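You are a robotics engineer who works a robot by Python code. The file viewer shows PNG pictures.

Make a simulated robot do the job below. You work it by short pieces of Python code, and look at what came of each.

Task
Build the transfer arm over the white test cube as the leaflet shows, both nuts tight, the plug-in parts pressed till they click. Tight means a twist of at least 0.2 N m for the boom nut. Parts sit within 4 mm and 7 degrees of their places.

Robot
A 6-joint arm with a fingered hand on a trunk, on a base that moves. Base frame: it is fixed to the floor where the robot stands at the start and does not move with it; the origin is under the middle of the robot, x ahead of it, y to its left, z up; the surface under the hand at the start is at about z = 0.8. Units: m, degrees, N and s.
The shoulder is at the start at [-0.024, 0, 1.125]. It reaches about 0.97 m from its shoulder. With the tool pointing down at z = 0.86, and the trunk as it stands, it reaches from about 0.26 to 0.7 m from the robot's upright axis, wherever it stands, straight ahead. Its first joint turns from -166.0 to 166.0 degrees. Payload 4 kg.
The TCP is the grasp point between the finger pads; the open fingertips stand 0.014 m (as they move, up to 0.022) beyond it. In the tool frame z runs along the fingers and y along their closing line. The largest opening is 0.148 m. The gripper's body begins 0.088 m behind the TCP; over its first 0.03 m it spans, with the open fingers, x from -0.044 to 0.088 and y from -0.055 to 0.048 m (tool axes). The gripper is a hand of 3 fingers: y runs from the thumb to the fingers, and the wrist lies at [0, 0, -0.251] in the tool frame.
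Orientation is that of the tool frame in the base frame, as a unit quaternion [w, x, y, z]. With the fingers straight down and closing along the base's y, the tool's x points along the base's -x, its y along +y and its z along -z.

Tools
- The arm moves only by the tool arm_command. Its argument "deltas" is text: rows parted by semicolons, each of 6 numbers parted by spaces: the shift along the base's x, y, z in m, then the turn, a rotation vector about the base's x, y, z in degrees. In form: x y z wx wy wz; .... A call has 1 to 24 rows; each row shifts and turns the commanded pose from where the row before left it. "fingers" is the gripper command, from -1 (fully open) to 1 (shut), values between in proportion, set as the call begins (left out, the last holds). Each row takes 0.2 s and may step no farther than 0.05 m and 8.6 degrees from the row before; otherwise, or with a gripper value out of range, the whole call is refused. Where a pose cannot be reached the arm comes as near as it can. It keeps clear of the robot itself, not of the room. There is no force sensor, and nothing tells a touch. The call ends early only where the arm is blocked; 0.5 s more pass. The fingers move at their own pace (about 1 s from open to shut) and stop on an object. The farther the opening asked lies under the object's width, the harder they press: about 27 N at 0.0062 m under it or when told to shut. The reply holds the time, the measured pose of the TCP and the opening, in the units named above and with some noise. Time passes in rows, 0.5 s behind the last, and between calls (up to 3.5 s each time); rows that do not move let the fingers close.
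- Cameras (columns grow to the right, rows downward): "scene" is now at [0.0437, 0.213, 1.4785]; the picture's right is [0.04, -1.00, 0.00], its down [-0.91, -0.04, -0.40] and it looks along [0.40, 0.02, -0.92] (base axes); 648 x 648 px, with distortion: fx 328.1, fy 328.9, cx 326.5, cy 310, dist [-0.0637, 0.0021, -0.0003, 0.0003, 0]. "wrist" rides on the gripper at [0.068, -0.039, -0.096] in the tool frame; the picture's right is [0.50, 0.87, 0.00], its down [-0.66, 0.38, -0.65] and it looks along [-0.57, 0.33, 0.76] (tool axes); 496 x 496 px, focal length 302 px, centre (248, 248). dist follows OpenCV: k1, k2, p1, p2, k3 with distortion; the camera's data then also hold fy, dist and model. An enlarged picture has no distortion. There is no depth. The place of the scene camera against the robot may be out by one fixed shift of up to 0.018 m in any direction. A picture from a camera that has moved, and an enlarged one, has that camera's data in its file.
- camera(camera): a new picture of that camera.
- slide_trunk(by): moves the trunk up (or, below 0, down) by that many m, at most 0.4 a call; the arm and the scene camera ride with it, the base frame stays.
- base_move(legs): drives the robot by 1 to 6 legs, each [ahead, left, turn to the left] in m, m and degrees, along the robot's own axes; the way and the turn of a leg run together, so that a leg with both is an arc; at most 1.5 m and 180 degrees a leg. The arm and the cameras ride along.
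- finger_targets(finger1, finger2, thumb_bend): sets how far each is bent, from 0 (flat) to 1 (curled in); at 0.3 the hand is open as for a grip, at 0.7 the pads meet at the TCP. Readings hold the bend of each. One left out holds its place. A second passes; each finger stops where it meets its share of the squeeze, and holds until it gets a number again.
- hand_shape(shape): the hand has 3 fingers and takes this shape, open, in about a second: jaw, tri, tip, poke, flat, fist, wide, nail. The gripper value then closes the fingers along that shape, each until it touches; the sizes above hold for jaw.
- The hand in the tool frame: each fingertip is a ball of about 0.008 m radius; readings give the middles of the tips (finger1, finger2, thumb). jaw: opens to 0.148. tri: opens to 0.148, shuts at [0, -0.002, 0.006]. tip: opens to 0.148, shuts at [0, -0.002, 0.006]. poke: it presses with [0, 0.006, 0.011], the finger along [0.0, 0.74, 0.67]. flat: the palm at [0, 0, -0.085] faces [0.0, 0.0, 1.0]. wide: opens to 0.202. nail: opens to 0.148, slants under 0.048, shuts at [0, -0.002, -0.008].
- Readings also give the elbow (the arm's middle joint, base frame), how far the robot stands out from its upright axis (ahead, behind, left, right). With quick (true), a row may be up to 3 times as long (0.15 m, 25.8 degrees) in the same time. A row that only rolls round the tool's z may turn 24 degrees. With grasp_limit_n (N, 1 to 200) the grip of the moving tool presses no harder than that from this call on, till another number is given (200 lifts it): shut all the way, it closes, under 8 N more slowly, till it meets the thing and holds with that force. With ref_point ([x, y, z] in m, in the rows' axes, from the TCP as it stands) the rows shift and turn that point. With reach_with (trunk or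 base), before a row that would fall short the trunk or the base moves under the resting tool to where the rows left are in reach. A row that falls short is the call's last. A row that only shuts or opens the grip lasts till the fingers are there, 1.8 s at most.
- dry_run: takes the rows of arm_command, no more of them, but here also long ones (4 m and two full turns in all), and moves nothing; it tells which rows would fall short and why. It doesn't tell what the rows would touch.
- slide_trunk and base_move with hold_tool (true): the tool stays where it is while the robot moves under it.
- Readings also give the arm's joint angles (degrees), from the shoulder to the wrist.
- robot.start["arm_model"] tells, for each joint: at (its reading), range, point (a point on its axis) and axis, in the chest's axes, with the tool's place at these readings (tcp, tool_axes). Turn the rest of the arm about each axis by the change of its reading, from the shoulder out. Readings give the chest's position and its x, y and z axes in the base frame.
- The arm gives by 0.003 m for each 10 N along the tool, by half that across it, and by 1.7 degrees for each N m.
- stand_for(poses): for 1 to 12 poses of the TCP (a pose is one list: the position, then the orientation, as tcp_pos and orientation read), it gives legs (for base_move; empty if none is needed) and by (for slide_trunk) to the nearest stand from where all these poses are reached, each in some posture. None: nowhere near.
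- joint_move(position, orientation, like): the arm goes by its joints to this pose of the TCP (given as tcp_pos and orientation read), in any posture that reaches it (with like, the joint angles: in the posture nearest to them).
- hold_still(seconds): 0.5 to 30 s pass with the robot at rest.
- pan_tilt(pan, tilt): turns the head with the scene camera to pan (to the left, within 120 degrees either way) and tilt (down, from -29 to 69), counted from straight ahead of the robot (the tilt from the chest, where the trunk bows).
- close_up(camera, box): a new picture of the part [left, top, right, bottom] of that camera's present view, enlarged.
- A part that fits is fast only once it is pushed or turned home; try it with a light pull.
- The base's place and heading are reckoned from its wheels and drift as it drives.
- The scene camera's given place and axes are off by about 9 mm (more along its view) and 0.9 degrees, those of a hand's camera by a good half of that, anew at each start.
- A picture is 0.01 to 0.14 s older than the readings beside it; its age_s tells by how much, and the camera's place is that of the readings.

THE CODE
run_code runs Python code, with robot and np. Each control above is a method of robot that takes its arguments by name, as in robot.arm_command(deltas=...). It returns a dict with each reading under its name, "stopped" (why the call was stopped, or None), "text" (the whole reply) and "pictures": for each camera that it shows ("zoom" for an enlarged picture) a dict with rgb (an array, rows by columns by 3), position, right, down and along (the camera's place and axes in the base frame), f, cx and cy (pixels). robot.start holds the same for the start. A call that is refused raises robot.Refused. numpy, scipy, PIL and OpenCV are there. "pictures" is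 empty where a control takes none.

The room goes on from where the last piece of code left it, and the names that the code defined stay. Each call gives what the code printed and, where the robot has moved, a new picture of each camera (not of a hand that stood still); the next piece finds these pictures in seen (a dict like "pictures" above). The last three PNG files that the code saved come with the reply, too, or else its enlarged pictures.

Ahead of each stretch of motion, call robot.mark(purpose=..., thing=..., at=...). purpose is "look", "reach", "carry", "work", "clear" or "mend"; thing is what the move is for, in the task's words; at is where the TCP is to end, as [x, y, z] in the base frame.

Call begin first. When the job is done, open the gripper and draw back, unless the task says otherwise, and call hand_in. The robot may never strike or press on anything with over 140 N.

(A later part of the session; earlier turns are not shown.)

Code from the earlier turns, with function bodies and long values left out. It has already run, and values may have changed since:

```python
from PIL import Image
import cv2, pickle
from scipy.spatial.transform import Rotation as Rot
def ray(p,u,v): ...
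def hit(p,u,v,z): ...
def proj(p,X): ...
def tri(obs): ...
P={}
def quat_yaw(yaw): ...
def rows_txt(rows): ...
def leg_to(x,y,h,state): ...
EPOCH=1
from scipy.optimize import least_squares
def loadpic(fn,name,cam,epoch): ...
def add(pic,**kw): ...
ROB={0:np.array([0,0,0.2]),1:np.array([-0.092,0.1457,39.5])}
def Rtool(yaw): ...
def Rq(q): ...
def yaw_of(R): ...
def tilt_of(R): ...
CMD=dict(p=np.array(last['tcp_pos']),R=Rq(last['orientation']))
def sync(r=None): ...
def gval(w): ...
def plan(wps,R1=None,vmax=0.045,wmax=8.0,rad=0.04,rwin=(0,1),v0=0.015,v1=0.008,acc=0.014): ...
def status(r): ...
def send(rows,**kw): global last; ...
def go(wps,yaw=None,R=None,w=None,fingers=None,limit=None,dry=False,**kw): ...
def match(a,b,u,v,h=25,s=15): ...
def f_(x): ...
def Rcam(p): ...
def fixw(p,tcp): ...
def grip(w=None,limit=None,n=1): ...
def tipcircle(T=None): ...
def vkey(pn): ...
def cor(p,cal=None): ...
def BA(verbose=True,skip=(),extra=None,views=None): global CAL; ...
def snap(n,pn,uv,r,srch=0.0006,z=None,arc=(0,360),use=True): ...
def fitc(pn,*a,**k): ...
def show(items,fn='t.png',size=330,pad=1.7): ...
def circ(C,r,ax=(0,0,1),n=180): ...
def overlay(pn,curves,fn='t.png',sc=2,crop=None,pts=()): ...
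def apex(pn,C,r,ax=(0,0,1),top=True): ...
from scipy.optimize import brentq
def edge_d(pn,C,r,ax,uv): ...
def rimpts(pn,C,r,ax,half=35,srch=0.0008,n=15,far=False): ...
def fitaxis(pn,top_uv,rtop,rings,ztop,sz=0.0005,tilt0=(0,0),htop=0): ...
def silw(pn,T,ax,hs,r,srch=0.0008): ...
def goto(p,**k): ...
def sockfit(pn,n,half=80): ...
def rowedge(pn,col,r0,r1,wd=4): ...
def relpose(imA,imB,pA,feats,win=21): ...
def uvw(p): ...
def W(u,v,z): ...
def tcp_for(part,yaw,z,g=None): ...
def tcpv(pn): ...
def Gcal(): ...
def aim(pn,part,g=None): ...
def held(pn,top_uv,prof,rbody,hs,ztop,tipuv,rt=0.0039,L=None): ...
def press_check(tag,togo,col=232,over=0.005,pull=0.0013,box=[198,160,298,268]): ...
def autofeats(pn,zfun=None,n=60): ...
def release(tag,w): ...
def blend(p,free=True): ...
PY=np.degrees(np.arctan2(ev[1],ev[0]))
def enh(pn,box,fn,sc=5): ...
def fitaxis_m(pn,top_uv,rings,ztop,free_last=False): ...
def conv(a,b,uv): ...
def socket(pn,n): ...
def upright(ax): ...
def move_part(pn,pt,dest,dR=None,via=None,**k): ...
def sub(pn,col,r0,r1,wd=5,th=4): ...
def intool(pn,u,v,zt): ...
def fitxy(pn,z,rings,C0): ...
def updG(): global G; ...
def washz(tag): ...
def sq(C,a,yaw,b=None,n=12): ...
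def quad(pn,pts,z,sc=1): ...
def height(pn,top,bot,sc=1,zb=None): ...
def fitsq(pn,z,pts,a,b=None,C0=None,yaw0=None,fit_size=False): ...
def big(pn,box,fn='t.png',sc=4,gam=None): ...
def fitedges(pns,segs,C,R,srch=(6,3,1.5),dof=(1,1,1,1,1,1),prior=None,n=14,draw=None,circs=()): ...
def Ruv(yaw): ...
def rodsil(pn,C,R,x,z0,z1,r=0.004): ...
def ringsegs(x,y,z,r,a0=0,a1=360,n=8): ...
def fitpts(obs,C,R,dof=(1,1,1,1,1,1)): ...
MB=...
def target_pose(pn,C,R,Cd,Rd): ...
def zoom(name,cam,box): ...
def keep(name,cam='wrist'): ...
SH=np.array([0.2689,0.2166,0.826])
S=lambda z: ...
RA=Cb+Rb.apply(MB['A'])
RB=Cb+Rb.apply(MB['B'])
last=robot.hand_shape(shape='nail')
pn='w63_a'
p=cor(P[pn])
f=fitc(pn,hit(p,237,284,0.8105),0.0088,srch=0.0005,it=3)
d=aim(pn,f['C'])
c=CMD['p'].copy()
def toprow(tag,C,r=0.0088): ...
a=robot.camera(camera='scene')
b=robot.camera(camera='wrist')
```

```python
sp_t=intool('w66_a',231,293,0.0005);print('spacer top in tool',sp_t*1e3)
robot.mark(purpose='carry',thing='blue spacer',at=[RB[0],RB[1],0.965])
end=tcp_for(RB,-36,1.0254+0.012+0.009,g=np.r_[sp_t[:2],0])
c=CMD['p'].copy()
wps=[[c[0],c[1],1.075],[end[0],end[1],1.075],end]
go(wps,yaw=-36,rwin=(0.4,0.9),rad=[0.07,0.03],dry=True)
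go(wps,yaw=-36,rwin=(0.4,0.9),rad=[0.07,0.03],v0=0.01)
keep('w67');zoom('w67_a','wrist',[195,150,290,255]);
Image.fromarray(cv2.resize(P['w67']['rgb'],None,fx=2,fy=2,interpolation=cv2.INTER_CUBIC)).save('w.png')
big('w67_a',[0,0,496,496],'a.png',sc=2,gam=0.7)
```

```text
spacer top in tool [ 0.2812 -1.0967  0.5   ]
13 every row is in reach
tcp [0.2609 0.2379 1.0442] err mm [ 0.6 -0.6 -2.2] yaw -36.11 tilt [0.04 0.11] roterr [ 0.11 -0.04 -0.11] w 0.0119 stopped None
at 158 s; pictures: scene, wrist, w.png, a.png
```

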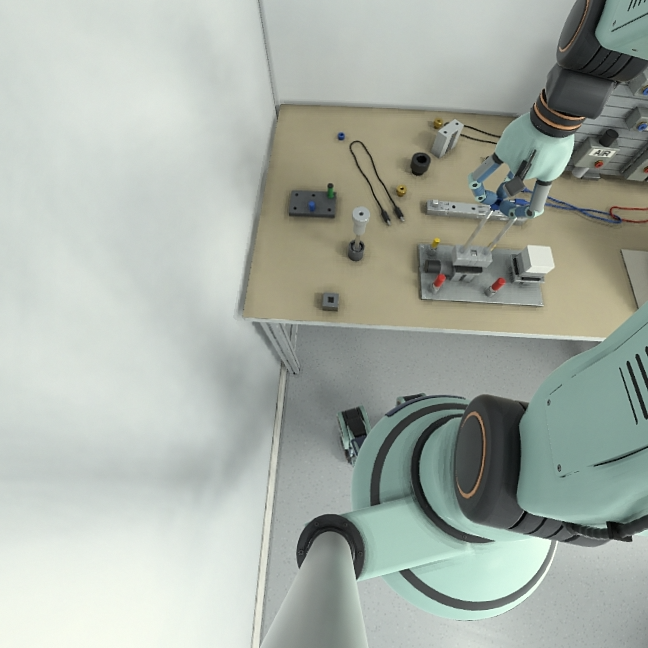

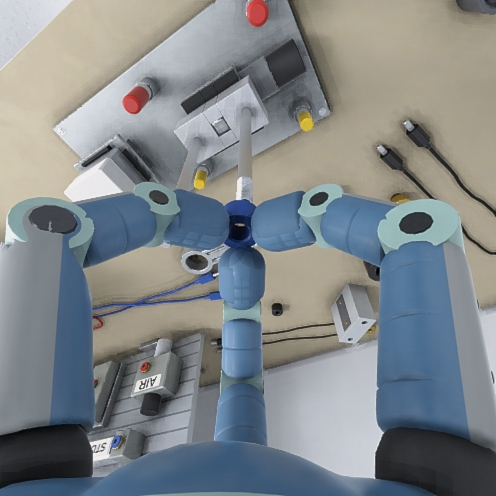

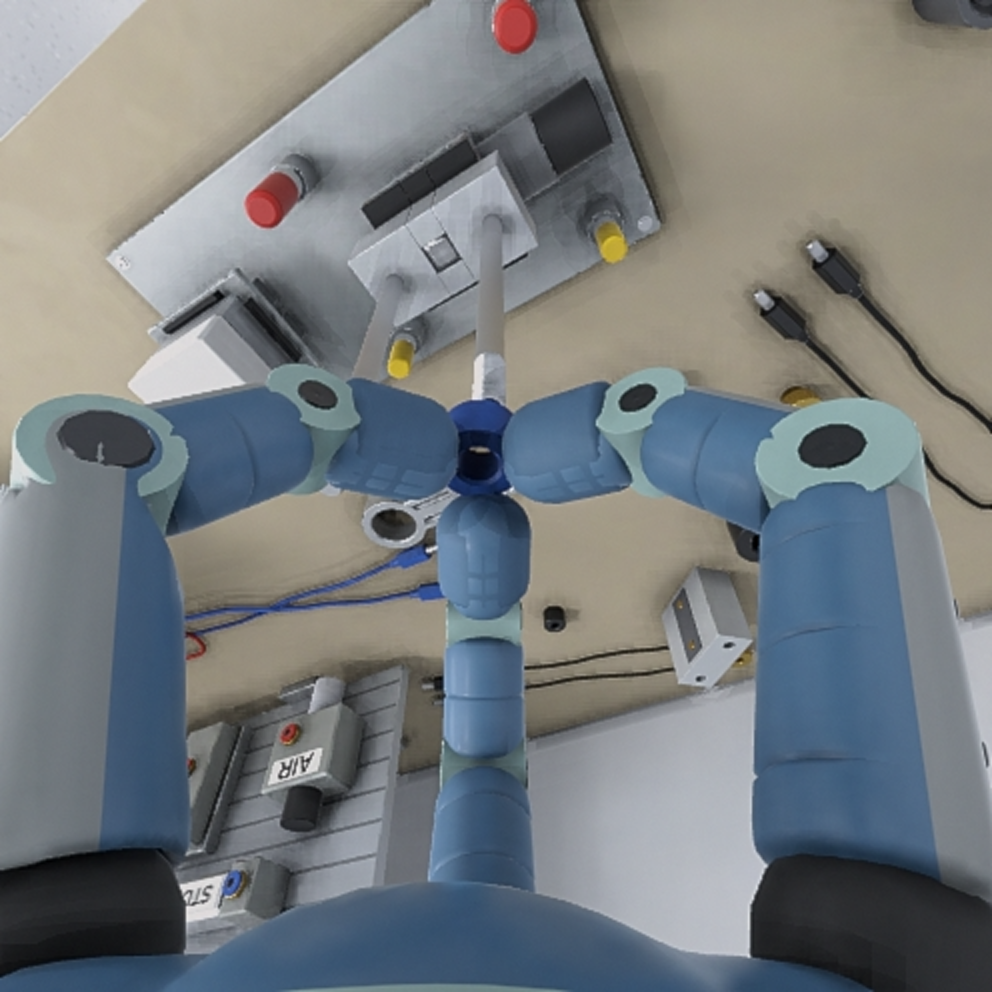

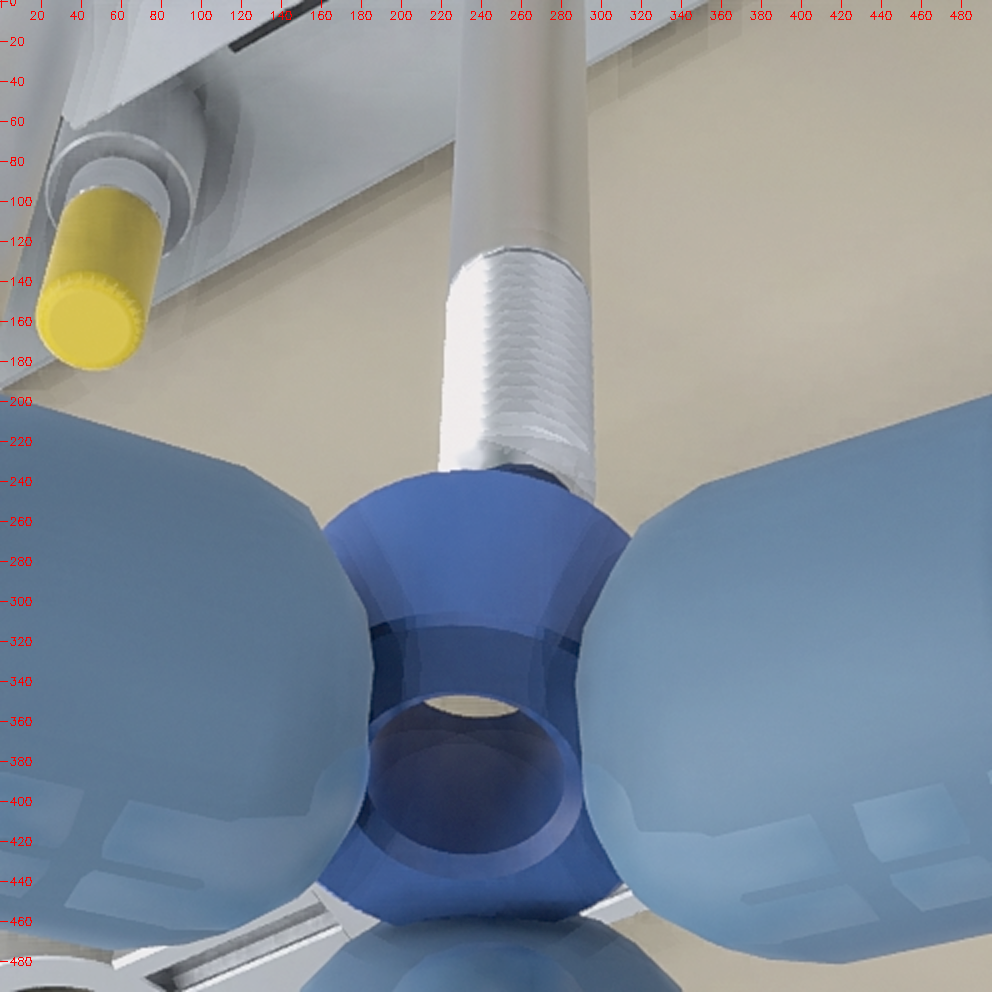

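```python
pn='w67_a'
print('tcpv',tcpv(pn),'cmd',CMD['p'])
C0=hit(cor(P[pn]),237,391,tcpv(pn)[2]-0.0005)
f1=fitc(pn,C0,0.005,srch=0.0005)
print('chamfer ring',f1['C'],f1['r'],f1['mad'])
ov=[circ(f1['C'],f1['r']),circ(f1['C'],0.009),circ(f1['C']-[0,0,0.012],0.009),circ(f1['C']-[0,0,0.0113],0.0043),circ(f1['C']-[0,0,0.0007],0.0043),circ(RB,0.0033),circ(RB-[0,0,0.020],0.004)]
overlay(pn,ov,'a.png',sc=2)
# assembly features in the same view
zoom('w67_b','wrist',[160,60,330,200]);big('w67_b',[0,0,496,496],'b.png',sc=2)
print(P['w67_b']['rgb'].shape, MB if not callable(MB) else '')
zoom('s10_a','scene',[460,170,540,250]);big('s10_a',[0,0,648,648],'c.png',sc=1)
```

```text
tcpv [0.2605 0.2382 1.0458] cmd [0.2603 0.2385 1.0464]
chamfer ring [0.26   0.237  1.0453] 0.005183720514247247 0.02552474409358079
(496, 496, 3) {'c1': (0.0358, -0.01675, 0), 'c2': (-0.0358, -0.01675, 0), 's1': (0.0063, -0.01675, 0), 's2': (-0.0063, -0.01675, 0), 'f1': (0.0063, 0.01675, 0), 'f2': (-0.0063, 0.01675, 0), 'A': (0.024, 0, np.float64(0.13333868791922032)), 'B': (-0.024, 0, np.float64(0.13333868791922032))}
at 158 s; pictures: a.png, b.png, c.png
```

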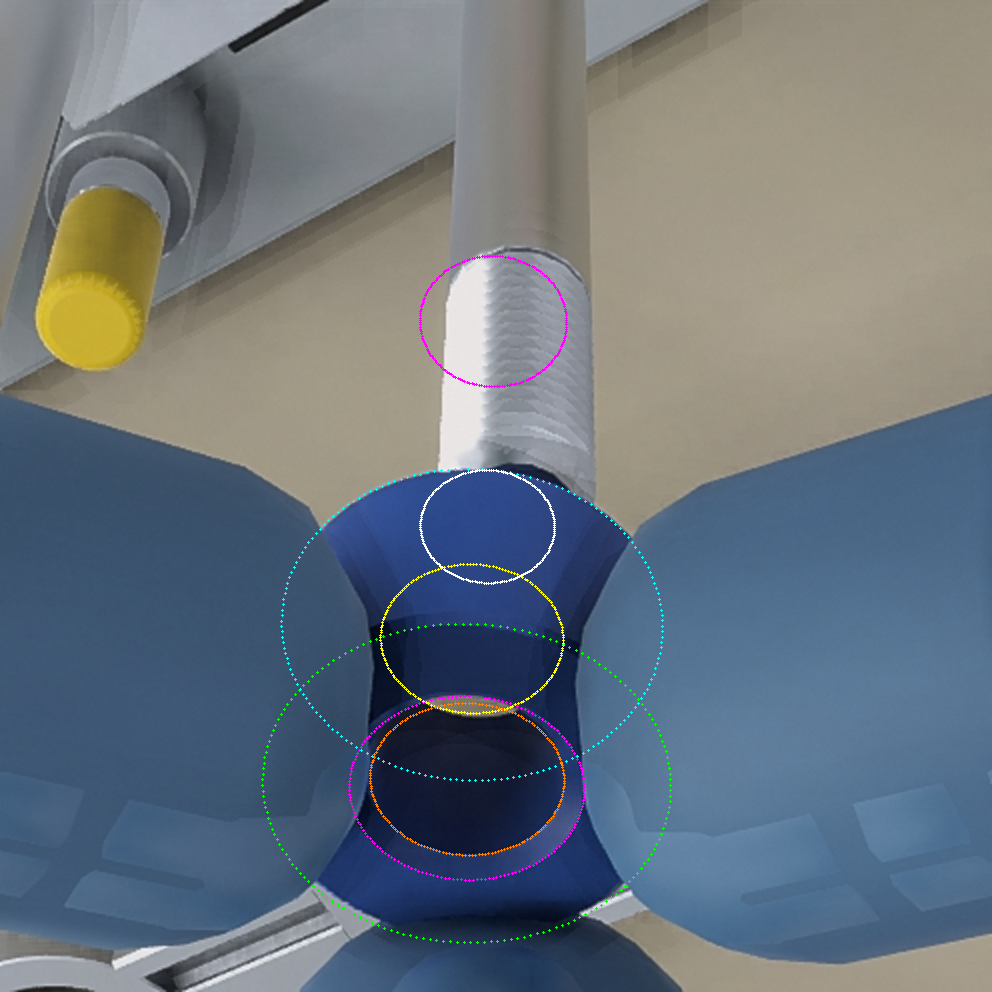

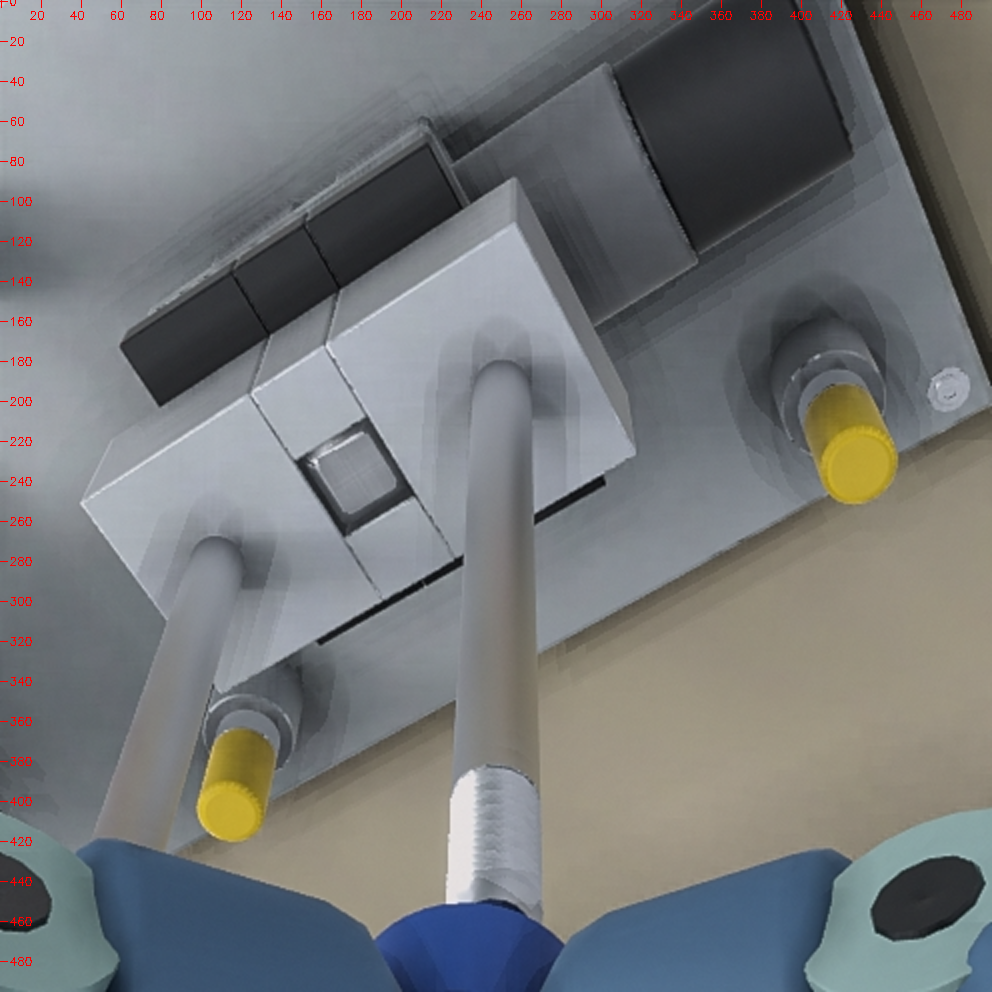

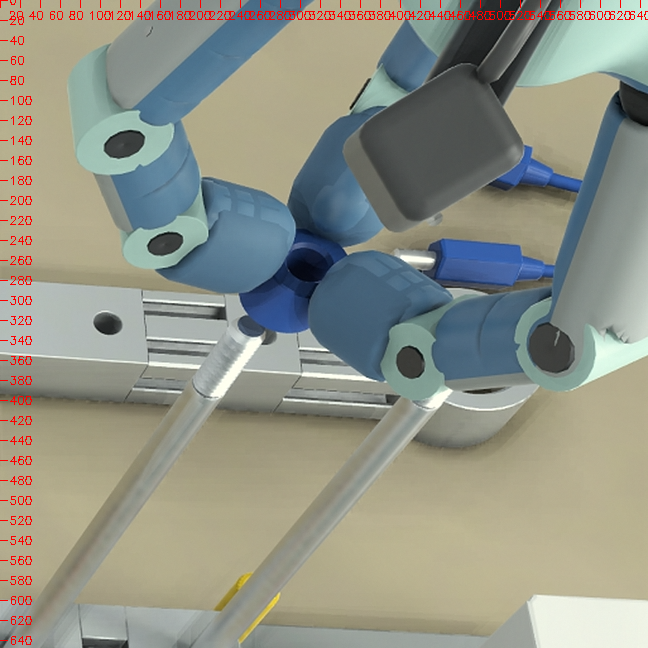

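```python
Cb=np.r_[(RA+RB)[:2]/2,0.8915];Rb=Ruv(PY)
obs=[('w67_b',MB['c1'],(41,251)),('w67_b',MB['c2'],(256.5,111)),('w67_b',MB['s1'],(125,196.5)),('w67_b',MB['s2'],(163.5,172)),('w67_b',MB['f1'],(191,299)),('w67_b',MB['f2'],(227.5,279)),('w67_b',(-0.0358,0.01675,0),(316.5,226.5))]
c_,r_=fitpts(obs,Cb,Rb,(1,1,1,0,0,1))
print('rodB by block',c_+r_.apply(MB['B']),'stored',RB)
def silfit(pn,T,hs,r,srch=0.0006,it=3):
    """centre of an upright rod across the view, and its apparent radius"""
    p=cor(P[pn]);T=np.array(T,float)
    e=np.cross([0,0,1],T-p['position']);e/=np.linalg.norm(e)
    for k in range(it):
        s=silw(pn,T,(0,0,1),hs,r,srch if k else 2.5*srch);T=T+e*np.median(s[:,0]-s[:,1])/2e3
    return T,s
T=hit(cor(P['w67_a']),258,261,RB[2]);T,s=silfit('w67_a',T,[0.004,0.008,0.012,0.016,0.02,0.025,0.03,0.04],0.004);print(T,np.round(s,2))
e=rimpts('w67_a',T-[0,0,0.02],0.004,(0,0,1),half=50,srch=0.001);print(np.round(e[::3],1))
T2=fitxy('w67_a',RB[2],[(0.02,0.004,e)],T);print(T2)
overlay('w67_a',[circ(T2,0.0033),circ(T2-[0,0,0.02],0.004)],'a.png')
```

```text
C [0.2695 0.2172 0.89  ] uv [-0.2653  0.81  ] yaw 24.09 tilt [0. 0.] res px [-0.2 -0.1  0.7  0.6 -0.2  0.3 -0.7  0.4  0.1 -0.  -0.2 -1.   0.4 -0.4]
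rodB by block [0.2597 0.2391 1.0233] stored [0.2594 0.2377 1.0254]
[0.2593 0.2391 1.0254] [[3.97 4.6 ]
 [3.94 3.96]
 [3.98 3.96]
 [4.03 3.97]
 [3.98 3.97]
 [3.97 3.4 ]
 [3.98 4.  ]
 [3.97 4.02]]
[[287.  138.4]
 [277.1 130. ]
 [264.1 125.7]
 [249.7 124.6]
 [235.9 129.2]]
res [ 0.6  0.5  0.5  0.1 -0.2 -0.3 -0.6 -1.5 -1.3  0.1  1.5  1.3  0.2  0.3 -0.7]
[0.2592 0.2388 1.0254]
at 158 s; pictures: a.png
```

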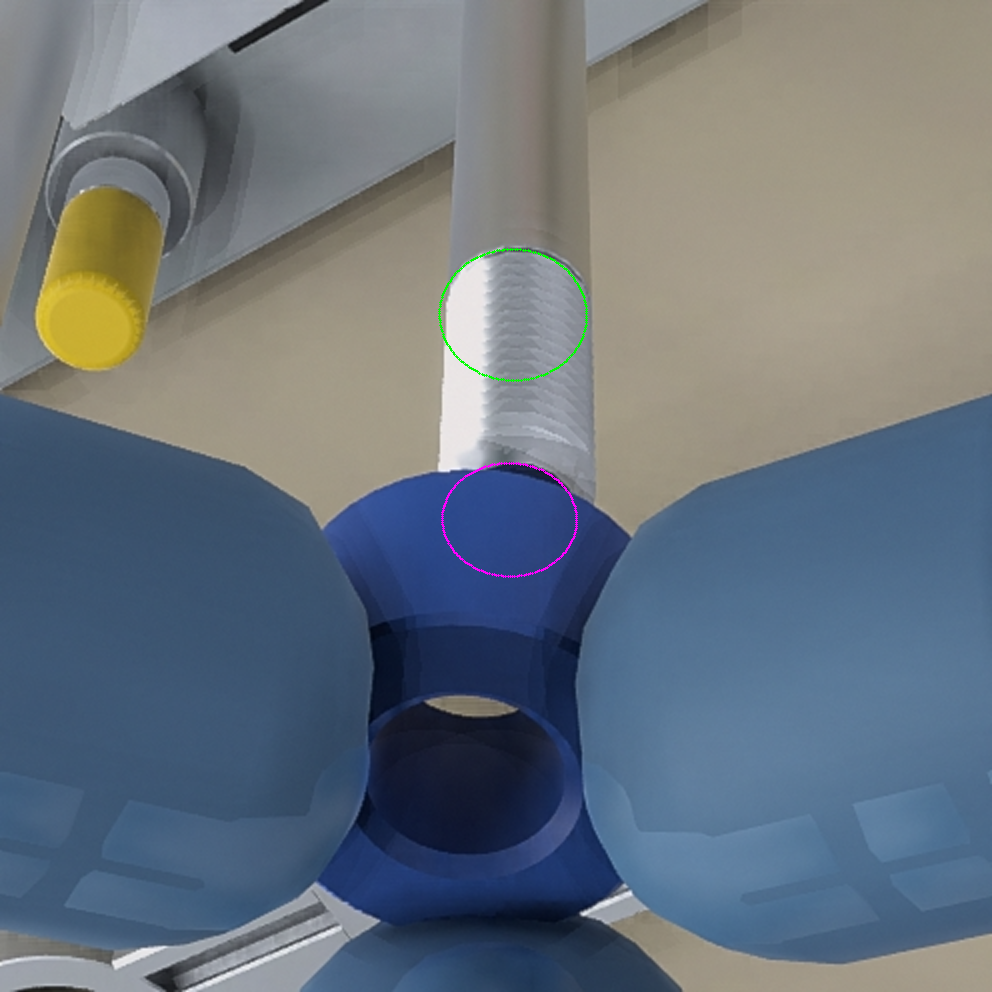

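```python
d=np.array([0.2595,0.2391])-f1['C'][:2];print(d*1e3)
c=CMD['p'].copy();c[:2]+=d
go([[c[0],c[1],c[2]-0.004],[c[0],c[1],c[2]-0.013]],vmax=0.004,rad=0.002)
zoom('w68_a','wrist',[195,150,290,255]);big('w68_a',[0,0,496,496],'a.png',sc=2,gam=0.7)
pn='w68_a'
f2=fitc(pn,hit(cor(P[pn]),237,391,tcpv(pn)[2]-0.0005),0.0052,srch=0.0005);print(f1['uv'],f2['uv'],f2['C'],f2['r'])
T_,s=silfit(pn,T,[0.008,0.012,0.016,0.02,0.025,0.03],0.004);print(T_,np.round(s,2).tolist())
```

```text
[-0.5431  2.0502]
tcp [0.2593 0.2391 1.0317] err mm [-0.5 -1.4 -1.7] yaw -36.00 tilt [0.04 0.11] roterr [ 0.11 -0.04 -0.  ] w 0.0119 stopped None
[233.06  394.967] [232.7343 395.1248] [0.2591 0.2387 1.0323] 0.005189897115282114
[0.2592 0.2384 1.0254] [[3.8, 4.6], [4.36, 4.51], [4.32, 3.56], [3.86, 4.12], [3.88, 3.7], [3.88, 4.11]]
at 159 s; pictures: scene, wrist, a.png
```

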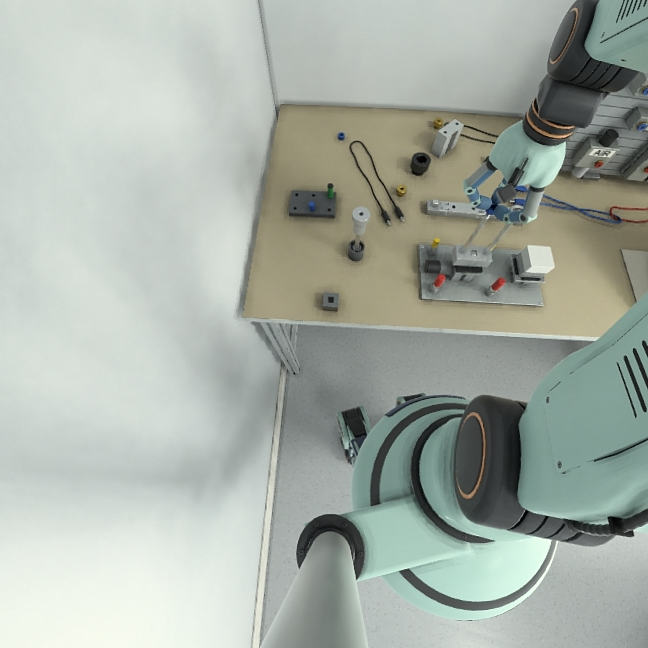

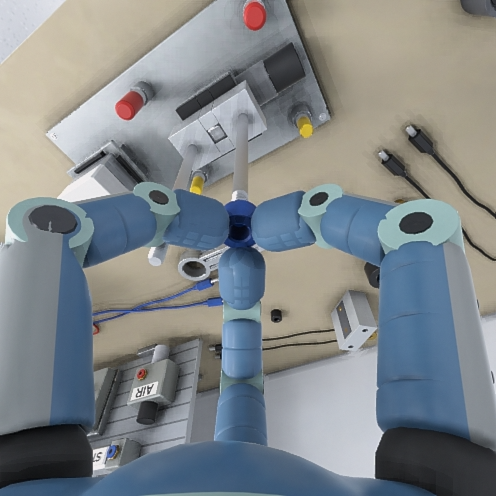

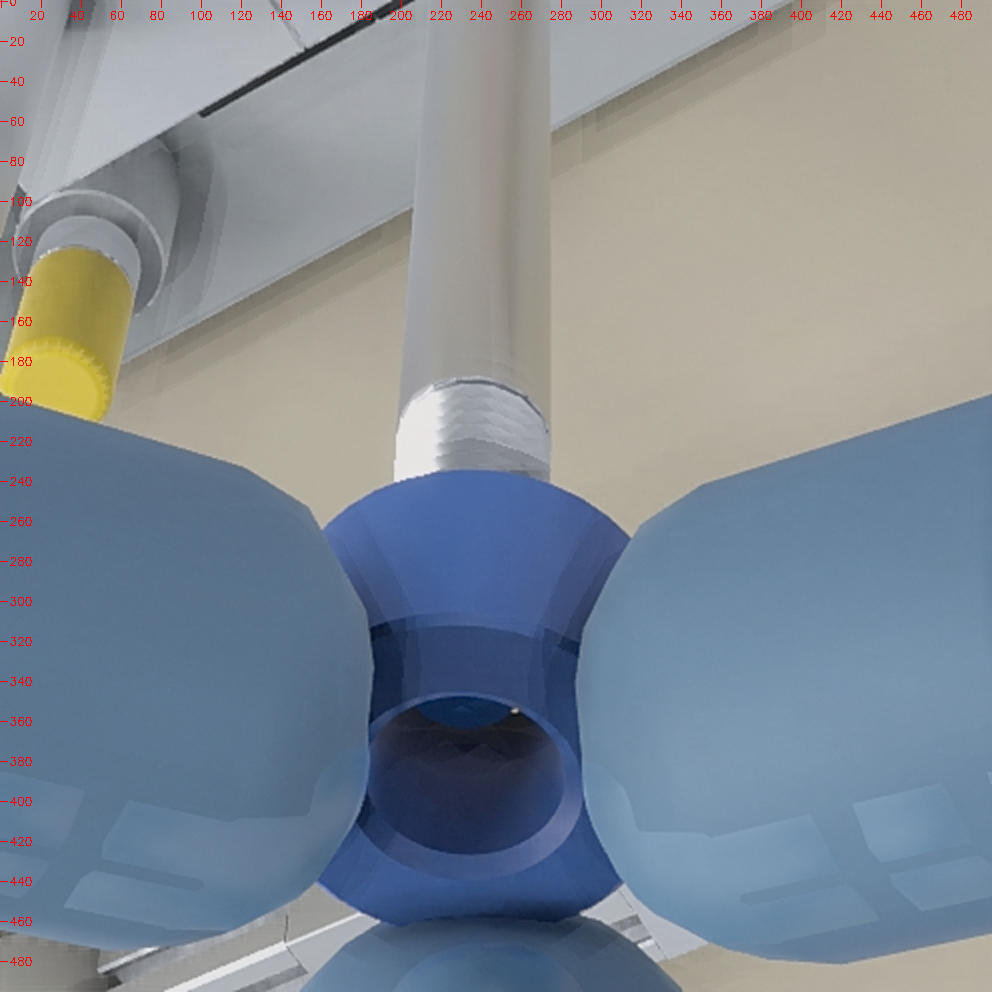

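```python
c=CMD['p'].copy()
go([[c[0],c[1],0.957]],v0=0.005,acc=0.005,vmax=0.018,v1=0.008)
zoom('w69_a','wrist',[175,130,310,330]);big('w69_a',[0,0,496,496],'a.png',sc=2,gam=0.7)
```

```text
tcp [0.2592 0.24   0.9556] err mm [-0.6 -0.5 -1.4] yaw -36.00 tilt [0.14 0.07] roterr [ 0.07 -0.14 -0.  ] w 0.0119 stopped None
at 161 s; pictures: scene, wrist, a.png
```

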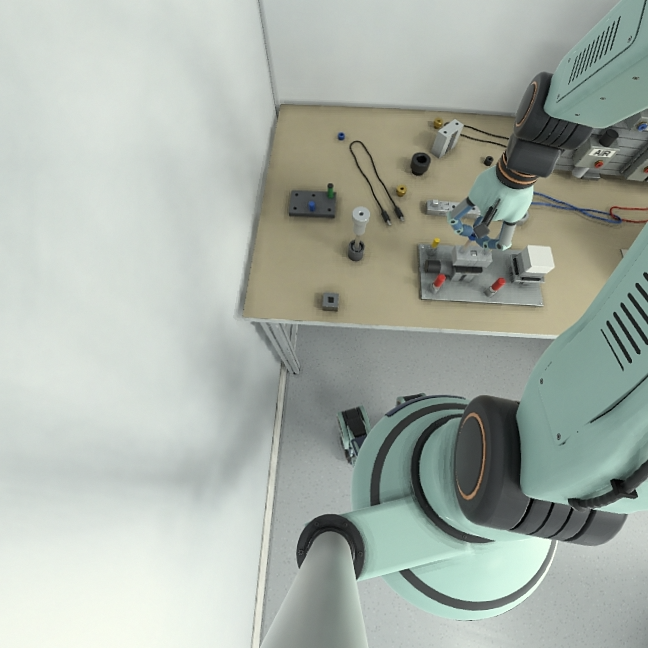

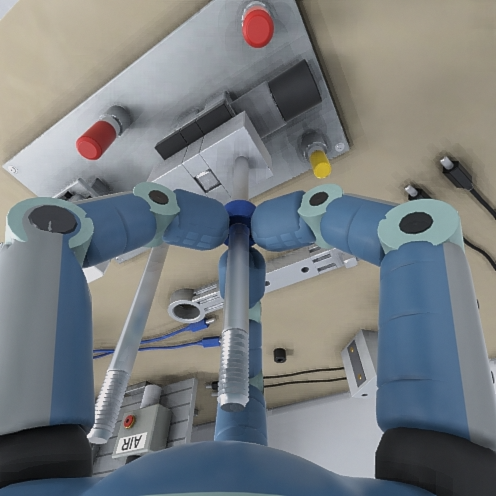

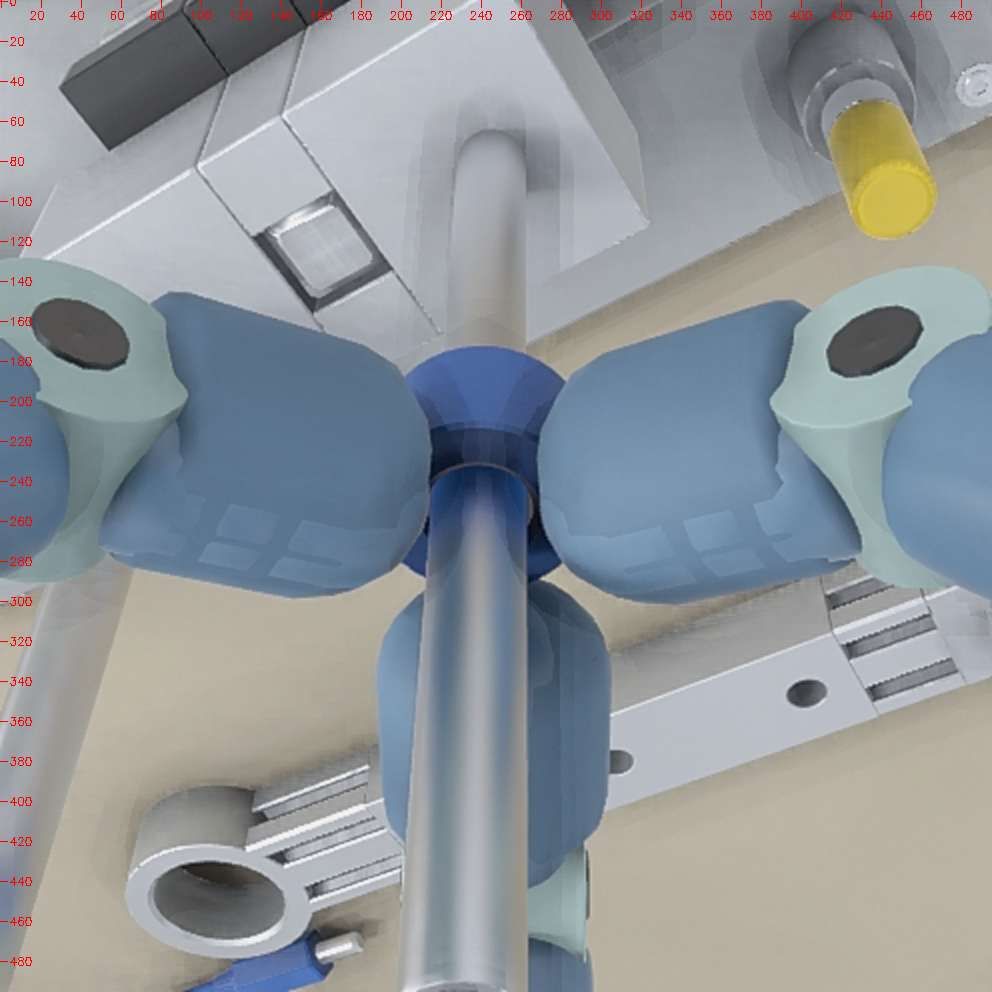

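```python
zoom('w69_b','wrist',[190,320,280,420]);big('w69_b',[0,0,496,496],'a.png',sc=2)
keep('w69')
def Q(yaw,tilt=None):
    q=Rtool(yaw).as_quat();return [q[3],q[0],q[1],q[2]]
def pose(p,yaw): return [float(a) for a in list(p)+Q(yaw)]
for nm,ps in [('blue2',[pose([0.5255,0.645,0.811],0)]),
 ('b2cylblk',[pose([0.5255,0.645,0.811],0),pose([0.6188,0.3784,0.85],24),pose([0.6312,0.2542,0.811],0),pose([*RA[:2],1.06],24),pose([*SH[:2],1.12],24)]),
 ('nutFar',[pose([0.6935,0.4237,0.812],0),pose([*RA[:2],1.06],24)]),
 ('blk2',[pose([0.7825,-0.3645,0.811],0),pose([*RA[:2],1.06],24)])]:
    r=robot.stand_for(poses=ps);print(nm,r['text'])
print(robot.start['arm_model'])
```

```text
blue2 legs: [[0.225, -0.075, 0.0], [0.0, 0.0, -15.0]]
by: -0.2
b2cylblk legs: [[0.15, -0.075, 0.0], [0.0, 0.0, -15.0]]
by: -0.1
nutFar legs: [[0.15, -0.225, 0.0]]
by: -0.2
blk2 legs: [[0.0, -0.525, 0.0]]
by: -0.1
{'at': [-47.95, 14.97, 0.0, 101.35, -6.61, 58.73, -38.86], 'range': [[-164.0, 164.0], [-84.0, 118.0], [0.0, 0.0], [2.0, 147.0], [-164.0, 164.0], [-115.0, 115.0], [-172.0, 172.0]], 'point': [[0.03, 0.0, -0.1675], [0.03, 0.0, 0.0], [0.0494, 0.0215, 0.1085], [0.1194, 0.0991, 0.3519], [0.1971, 0.1852, 0.3369], [0.3382, 0.3416, 0.2327], [0.3474, 0.3416, 0.1633]], 'axis': [[0.0, 0.0, -1.0], [-0.7425, 0.6698, 0.0], [0.0, 0.0, 0.0], [-0.7425, 0.6698, 0.0], [0.6004, 0.6655, -0.4434], [-0.7718, 0.6275, -0.1032], [0.1325, 0.0001, -0.9912]], 'slides': [False, False, False, False, False, False, False], 'tcp': [0.3714, 0.3416, -0.0158], 'tool_axes': [[-0.9912, 0.0001, -0.1325], [0.0001, 1.0, 0.0001], [0.1325, 0.0001, -0.9912]]}
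at 161 s; pictures: scene, wrist, a.png
```

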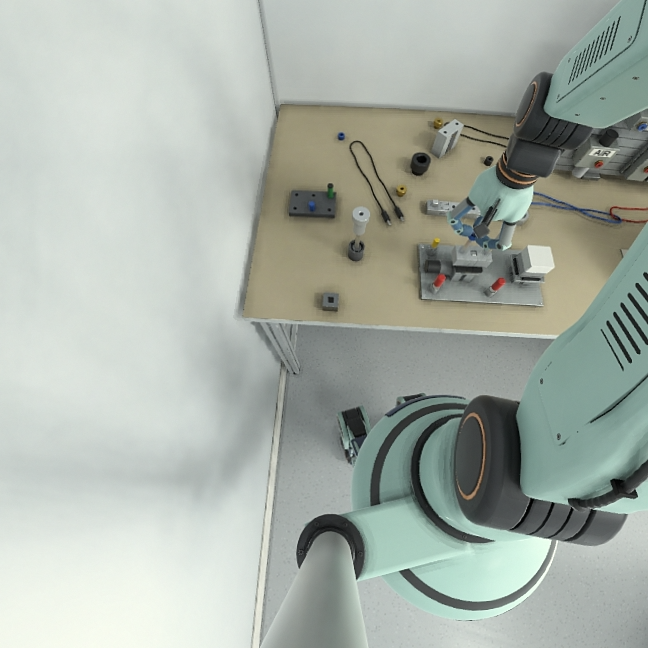

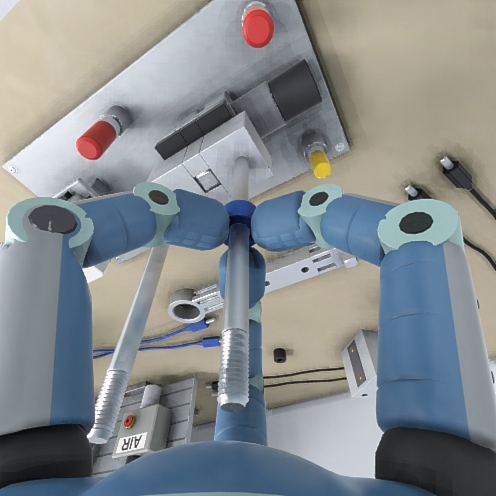

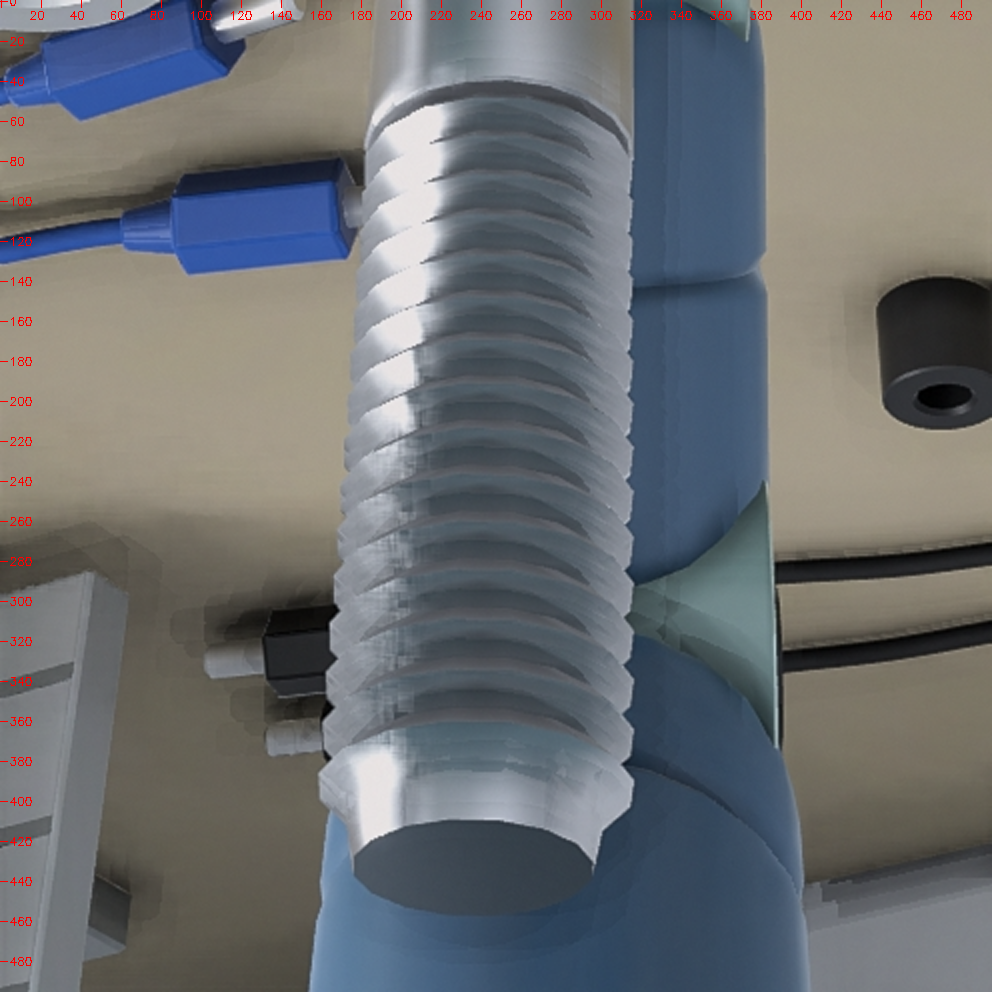

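```python
robot.camera(camera='scene');keep('s11','scene');zoom('s11_a','scene',[220,290,500,570]);big('s11_a',[0,0,648,648],'a.png',sc=1)
Image.fromarray(cv2.resize(P['s11_a']['rgb'],None,fx=1.5,fy=1.5,interpolation=cv2.INTER_CUBIC)).save('a.png')
p=cor(P['s11']);rb=ROB[1];Rh=Rot.from_euler('z',-rb[2],degrees=True)
def rep(n,u,v,z):
    X_=hit(p,u,v,z);print(n,z,'uv',np.round(uvw(X_)[:2],3),'robot axes',np.round(Rh.apply(X_-[rb[0],rb[1],0])[:2],3))
for z in(0.05,0.15,0.25): rep('leftwheel',341,412,z);rep('leftwheel2',360,407,z);rep('frontwheel',400,398,z);rep('frontwheel2',425,395,z)
rep('leg foot',292,372,0);rep('leg foot2',300,370,0);rep('edge',400,327,0.7985);rep('wall foot',265,560,0)
for z in(0.8,0.9,0.95):rep('body',440,394,z);rep('body',465,397,z);rep('bodyL',352,480,z)
print(uvw(np.r_[rb[:2],0]))
```

```text
leftwheel 0.05 uv [-0.231 -0.261] robot axes [0.133 0.117]
leftwheel2 0.05 uv [-0.153 -0.236] robot axes [0.137 0.036]
frontwheel 0.05 uv [ 0.014 -0.189] robot axes [ 0.137 -0.138]
frontwheel2 0.05 uv [ 0.12  -0.171] robot axes [ 0.127 -0.245]
leftwheel 0.15 uv [-0.234 -0.269] robot axes [0.127 0.122]
leftwheel2 0.15 uv [-0.161 -0.245] robot axes [0.13  0.046]
frontwheel 0.15 uv [-0.006 -0.202] robot axes [ 0.131 -0.115]
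frontwheel2 0.15 uv [ 0.092 -0.184] robot axes [ 0.121 -0.214]
leftwheel 0.25 uv [-0.237 -0.276] robot axes [0.121 0.127]
leftwheel2 0.25 uv [-0.17  -0.255] robot axes [0.124 0.057]
frontwheel 0.25 uv [-0.027 -0.214] robot axes [ 0.124 -0.092]
frontwheel2 0.25 uv [ 0.064 -0.198] robot axes [ 0.115 -0.184]
leg foot 0 uv [-0.457 -0.1  ] robot axes [0.349 0.292]
leg foot2 0 uv [-0.422 -0.089] robot axes [0.351 0.256]
edge 0.7985 uv [-0.136 -0.135] robot axes [ 0.23  -0.008]
wall foot 0 uv [-0.488 -0.829] robot axes [-0.345  0.517]
body 0.8 uv [-0.058 -0.27 ] robot axes [ 0.079 -0.046]
body 0.8 uv [-0.008 -0.274] robot axes [ 0.062 -0.094]
bodyL 0.8 uv [-0.226 -0.436] robot axes [-0.036  0.16 ]
body 0.9 uv [-0.091 -0.285] robot axes [ 0.073 -0.012]
body 0.9 uv [-0.048 -0.287] robot axes [ 0.059 -0.052]
bodyL 0.9 uv [-0.233 -0.425] robot axes [-0.024  0.163]
body 0.95 uv [-0.107 -0.292] robot axes [0.071 0.006]
body 0.95 uv [-0.068 -0.294] robot axes [ 0.058 -0.031]
bodyL 0.95 uv [-0.237 -0.42 ] robot axes [-0.018  0.165]
[-0.082  -0.3585  0.    ]
at 161 s; pictures: a.png
```

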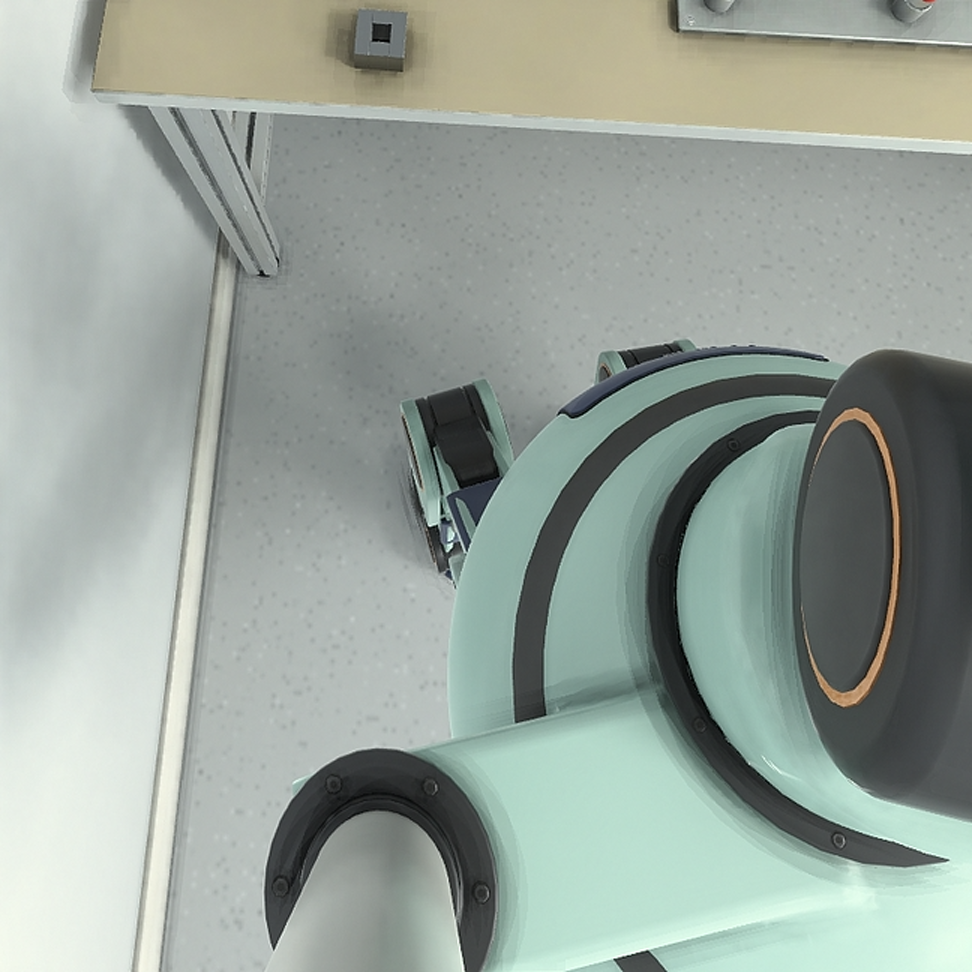

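```python
AM=robot.start['arm_model']
def fk(q):
    R=Rot.identity();t=np.zeros(3);pts=[]
    for i in range(7):
        ax=np.array(AM['axis'][i]);pt=np.array(AM['point'][i]);pts.append(R.apply(pt)+t)
        if np.linalg.norm(ax)<0.5: continue
        Ri=Rot.from_rotvec(ax/np.linalg.norm(ax)*np.radians(q[i]-AM['at'][i]))
        t=R.apply(pt-Ri.apply(pt))+t;R=R*Ri
    return R.apply(AM['tcp'])+t,R*Rot.from_matrix(np.array(AM['tool_axes']).T),np.array(pts)
CH0=Rot.from_euler('z',-last['robot x, y, heading'][2],degrees=True)
CHP=CH0.apply(np.array(last['chest position'])-np.r_[last['robot x, y, heading'][:2],0]);CHR=CH0*Rot.from_matrix(np.array(last['chest axes']).T)
def ik(p,R,st,q0=None):
    Rz=Rot.from_euler('z',st[2],degrees=True);cp=Rz.apply(CHP)+[st[0],st[1],0];cR=Rz*CHR
    pl=cR.inv().apply(np.array(p)-cp);Rl=cR.inv()*R;idx=[0,1,3,4,5,6]
    if q0 is None:
        a=np.degrees(np.arctan2(p[1]-cp[1],p[0]-cp[0]))
        q0=[-(a-st[2]),20,0,100,0,55,((a-yaw_of(R))-88.5+180)%360-180]
    def f(x):
        q=np.zeros(7);q[idx]=x;t,r,_=fk(q);return np.r_[(t-pl)*1e3,np.degrees((r*Rl.inv()).as_rotvec())*5]
    s=least_squares(f,np.array(q0,float)[idx]);q=np.zeros(7);q[idx]=s.x
    return np.round(q,1),round(float(np.linalg.norm(s.fun)),1),np.round(cR.apply(fk(q)[2][3])+cp,3)
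print(ik(CMD['p'],CMD['R'],ROB[1]),last['joint angles'],last['elbow'])
def stand(u,v,h): return np.r_[W(u,v,0)[:2],h]
for st in [stand(-0.105,-0.248,39.5),stand(-0.105,-0.248,24)]:
    print(st)
    for n,p_,y in [('blue2',[0.5255,0.645,0.811],24),('blue2h',[0.5255,0.645,0.88],24),('cyl',[0.6188,0.3784,0.85],24),('cylh',[0.6188,0.3784,0.95],24),('blk1',[0.6312,0.2542,0.811],0),('RA',[*RA[:2],1.07],24),('RAlow',[*RA[:2],0.955],24),('SH',[*SH[:2],1.11],24),('SHlow',[*SH[:2],0.96],24),('nutFar',[0.6935,0.4237,0.812],0)]:
        print(n,*ik(p_,Rtool(y),st))
```

```text
(array([ 24. ,  11.7,   0. , 126. ,   5.3,  35.5, -42.4]), 0.0, array([0.034, 0.191, 1.467])) [24.1, 11.9, 0.0, 126.2, 5.4, 35.0, -42.7] [0.0336, 0.1897, 1.4655]
[-0.0004  0.2117 39.5   ]
blue2 [  0.2  70.4   0.   35.7   0.   66.3 -74.5] 0.0 [0.269 0.434 1.166]
blue2h [  0.2  63.8   0.   37.8   0.   70.8 -74.5] 0.0 [0.264 0.43  1.209]
cyl [ 23.8  56.8   0.   59.1   3.6  57.2 -99.9] 0.0 [0.318 0.3   1.256]
cylh [ 24.3  49.    0.   57.5   3.4  66.6 -99.8] 0.0 [0.297 0.295 1.303]
blk1 [ 34.4  59.5   0.   62.1   5.4  52.2 -87.8] 0.0 [0.335 0.239 1.244]
RA [  43.8  -11.2    0.   133.2    6.6   52.7 -121.9] 0.0 [-0.017  0.231  1.5  ]
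RAlow [  41.8    3.3    0.   141.7   10.2   29.7 -124.7] 0.0 [0.078 0.225 1.488]
SH [  39.9  -16.3    0.   130.2    5.6   60.3 -116.7] 0.0 [-0.05   0.228  1.499]
SHlow [  37.3    1.1    0.   143.1    9.2   30.1 -119.3] 0.0 [0.063 0.229 1.491]
nutFar [ 21.9  82.    0.   12.1   2.9  76.2 -72.6] 20.2 [0.338 0.31  1.093]
[-0.0004  0.2117 24.    ]
blue2 [-14.7  70.3   0.   36.4  -2.1  65.9 -74.4] 0.0 [0.27  0.435 1.168]
blue2h [-14.9  63.7   0.   38.4  -2.1  70.5 -74.4] 0.0 [0.264 0.43  1.21 ]
cyl [  8.8  56.6   0.   58.4   1.4  57.5 -99.3] 0.0 [0.317 0.298 1.254]
cylh [  9.   48.8   0.   56.8   1.3  66.9 -99.3] 0.0 [0.297 0.293 1.301]
blk1 [ 19.5  59.1   0.   61.    3.2  52.8 -87.1] 0.0 [0.334 0.237 1.241]
RA [  28.2  -11.8    0.   132.6    4.5   52.6 -120.6] 0.0 [-0.017  0.225  1.501]
RAlow [  26.8    2.7    0.   141.1    6.9   29.6 -122.5] 0.0 [0.077 0.219 1.488]
SH [  24.   -16.8    0.   129.8    3.5   60.1 -115.4] 0.0 [-0.05   0.222  1.5  ]
SHlow [  22.3    0.5    0.   142.6    5.7   30.1 -116.9] 0.0 [0.063 0.223 1.491]
nutFar [  7.   81.5   0.   12.1   0.9  76.1 -72.9] 21.4 [0.335 0.313 1.093]
at 161 s; pictures: none, as the robot has not moved
```

```python
def equiv(p,R,st):
    cur=ROB[EPOCH];Rz=Rot.from_euler('z',cur[2]-st[2],degrees=True)
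    return Rz.apply(np.array(p)-[st[0],st[1],0])+[cur[0],cur[1],0],Rz*R
def dry(poses,st=None):
    p0,R0=CMD['p'],CMD['R'];rows=[]
    for p_,R_ in poses:
        if np.isscalar(R_):R_=Rtool(R_)
        if st is not None:p_,R_=equiv(p_,R_,st)
        rows.append(list(np.array(p_)-p0)+list(np.degrees((R_*R0.inv()).as_rotvec())));p0,R0=np.array(p_),R_
    return robot.dry_run(deltas=rows_txt(rows))['text'].split('\n')[0]
for st in [stand(-0.105,-0.248,39.5),stand(-0.105,-0.248,30),stand(-0.105,-0.248,24)]:
    print(st,dry([([0.4,0.3,1.07],24),([0.5255,0.645,0.9],24),([0.5255,0.645,0.811],24),([0.45,0.5,1.0],24),([*RA[:2],1.07],24),([*RA[:2],0.955],24),([*RA[:2],1.07],24),([0.6188,0.3784,0.95],24),([0.6188,0.3784,0.85],24),([0.55,0.35,1.0],24),([*SH[:2],1.12],24),([*SH[:2],0.96],24),([*RB[:2],1.07],-36),([*RB[:2],0.96],-36),([0.6312,0.2542,0.811],0)],st))
```

```text
[-0.0004  0.2117 39.5   ] would fall short: row 11 (row 11: the arm would meet the robot's body; short by 0.015 m and 0.0 degrees; another posture of the arm reaches the last pose; with reach_with the robot looks for a place from which the rows are in reach)
[-0.0004  0.2117 30.    ] every row is in reach
[-0.0004  0.2117 24.    ] every row is in reach
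at 161 s; pictures: scene, wrist
```

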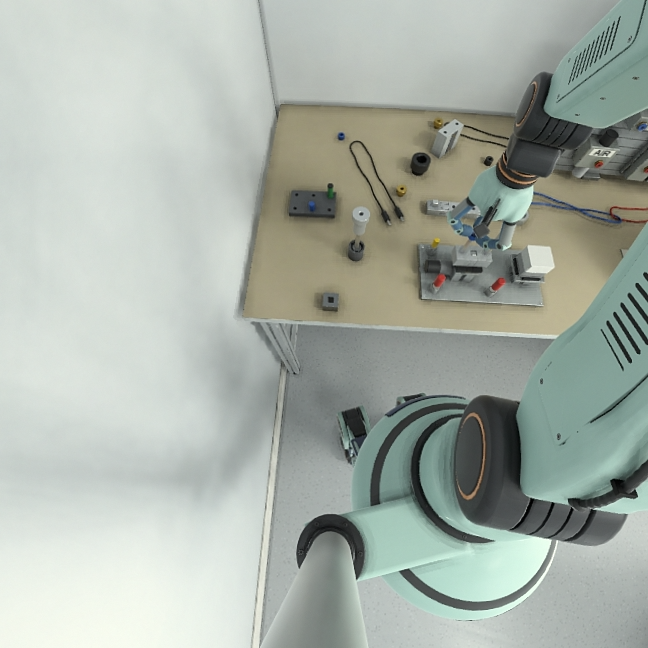

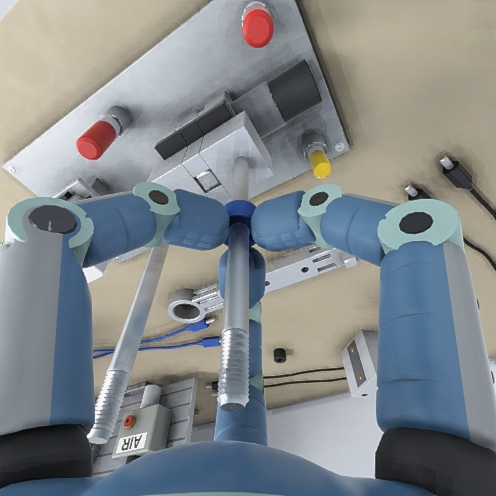

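```python
robot.mark(purpose='clear',thing='blue spacer',at=[CMD['p'][0],CMD['p'][1],1.06])
grip(0.032)
zoom('w70_a','wrist',[175,100,310,260]);big('w70_a',[0,0,496,496],'a.png',sc=2,gam=0.7)
```

```text
tcp [0.2593 0.2401 0.9556] err mm [-0.5 -0.4 -1.4] yaw -36.00 tilt [0.14 0.07] roterr [ 0.07 -0.14 -0.  ] w 0.0309 stopped None
tips [[0.0211, 0.0113, -0.0078], [-0.0211, 0.0117, -0.0084], [-0.0001, -0.0235, -0.0082]] bend [0.66, 0.66, 0.54]
at 162 s; pictures: scene, wrist, a.png
```

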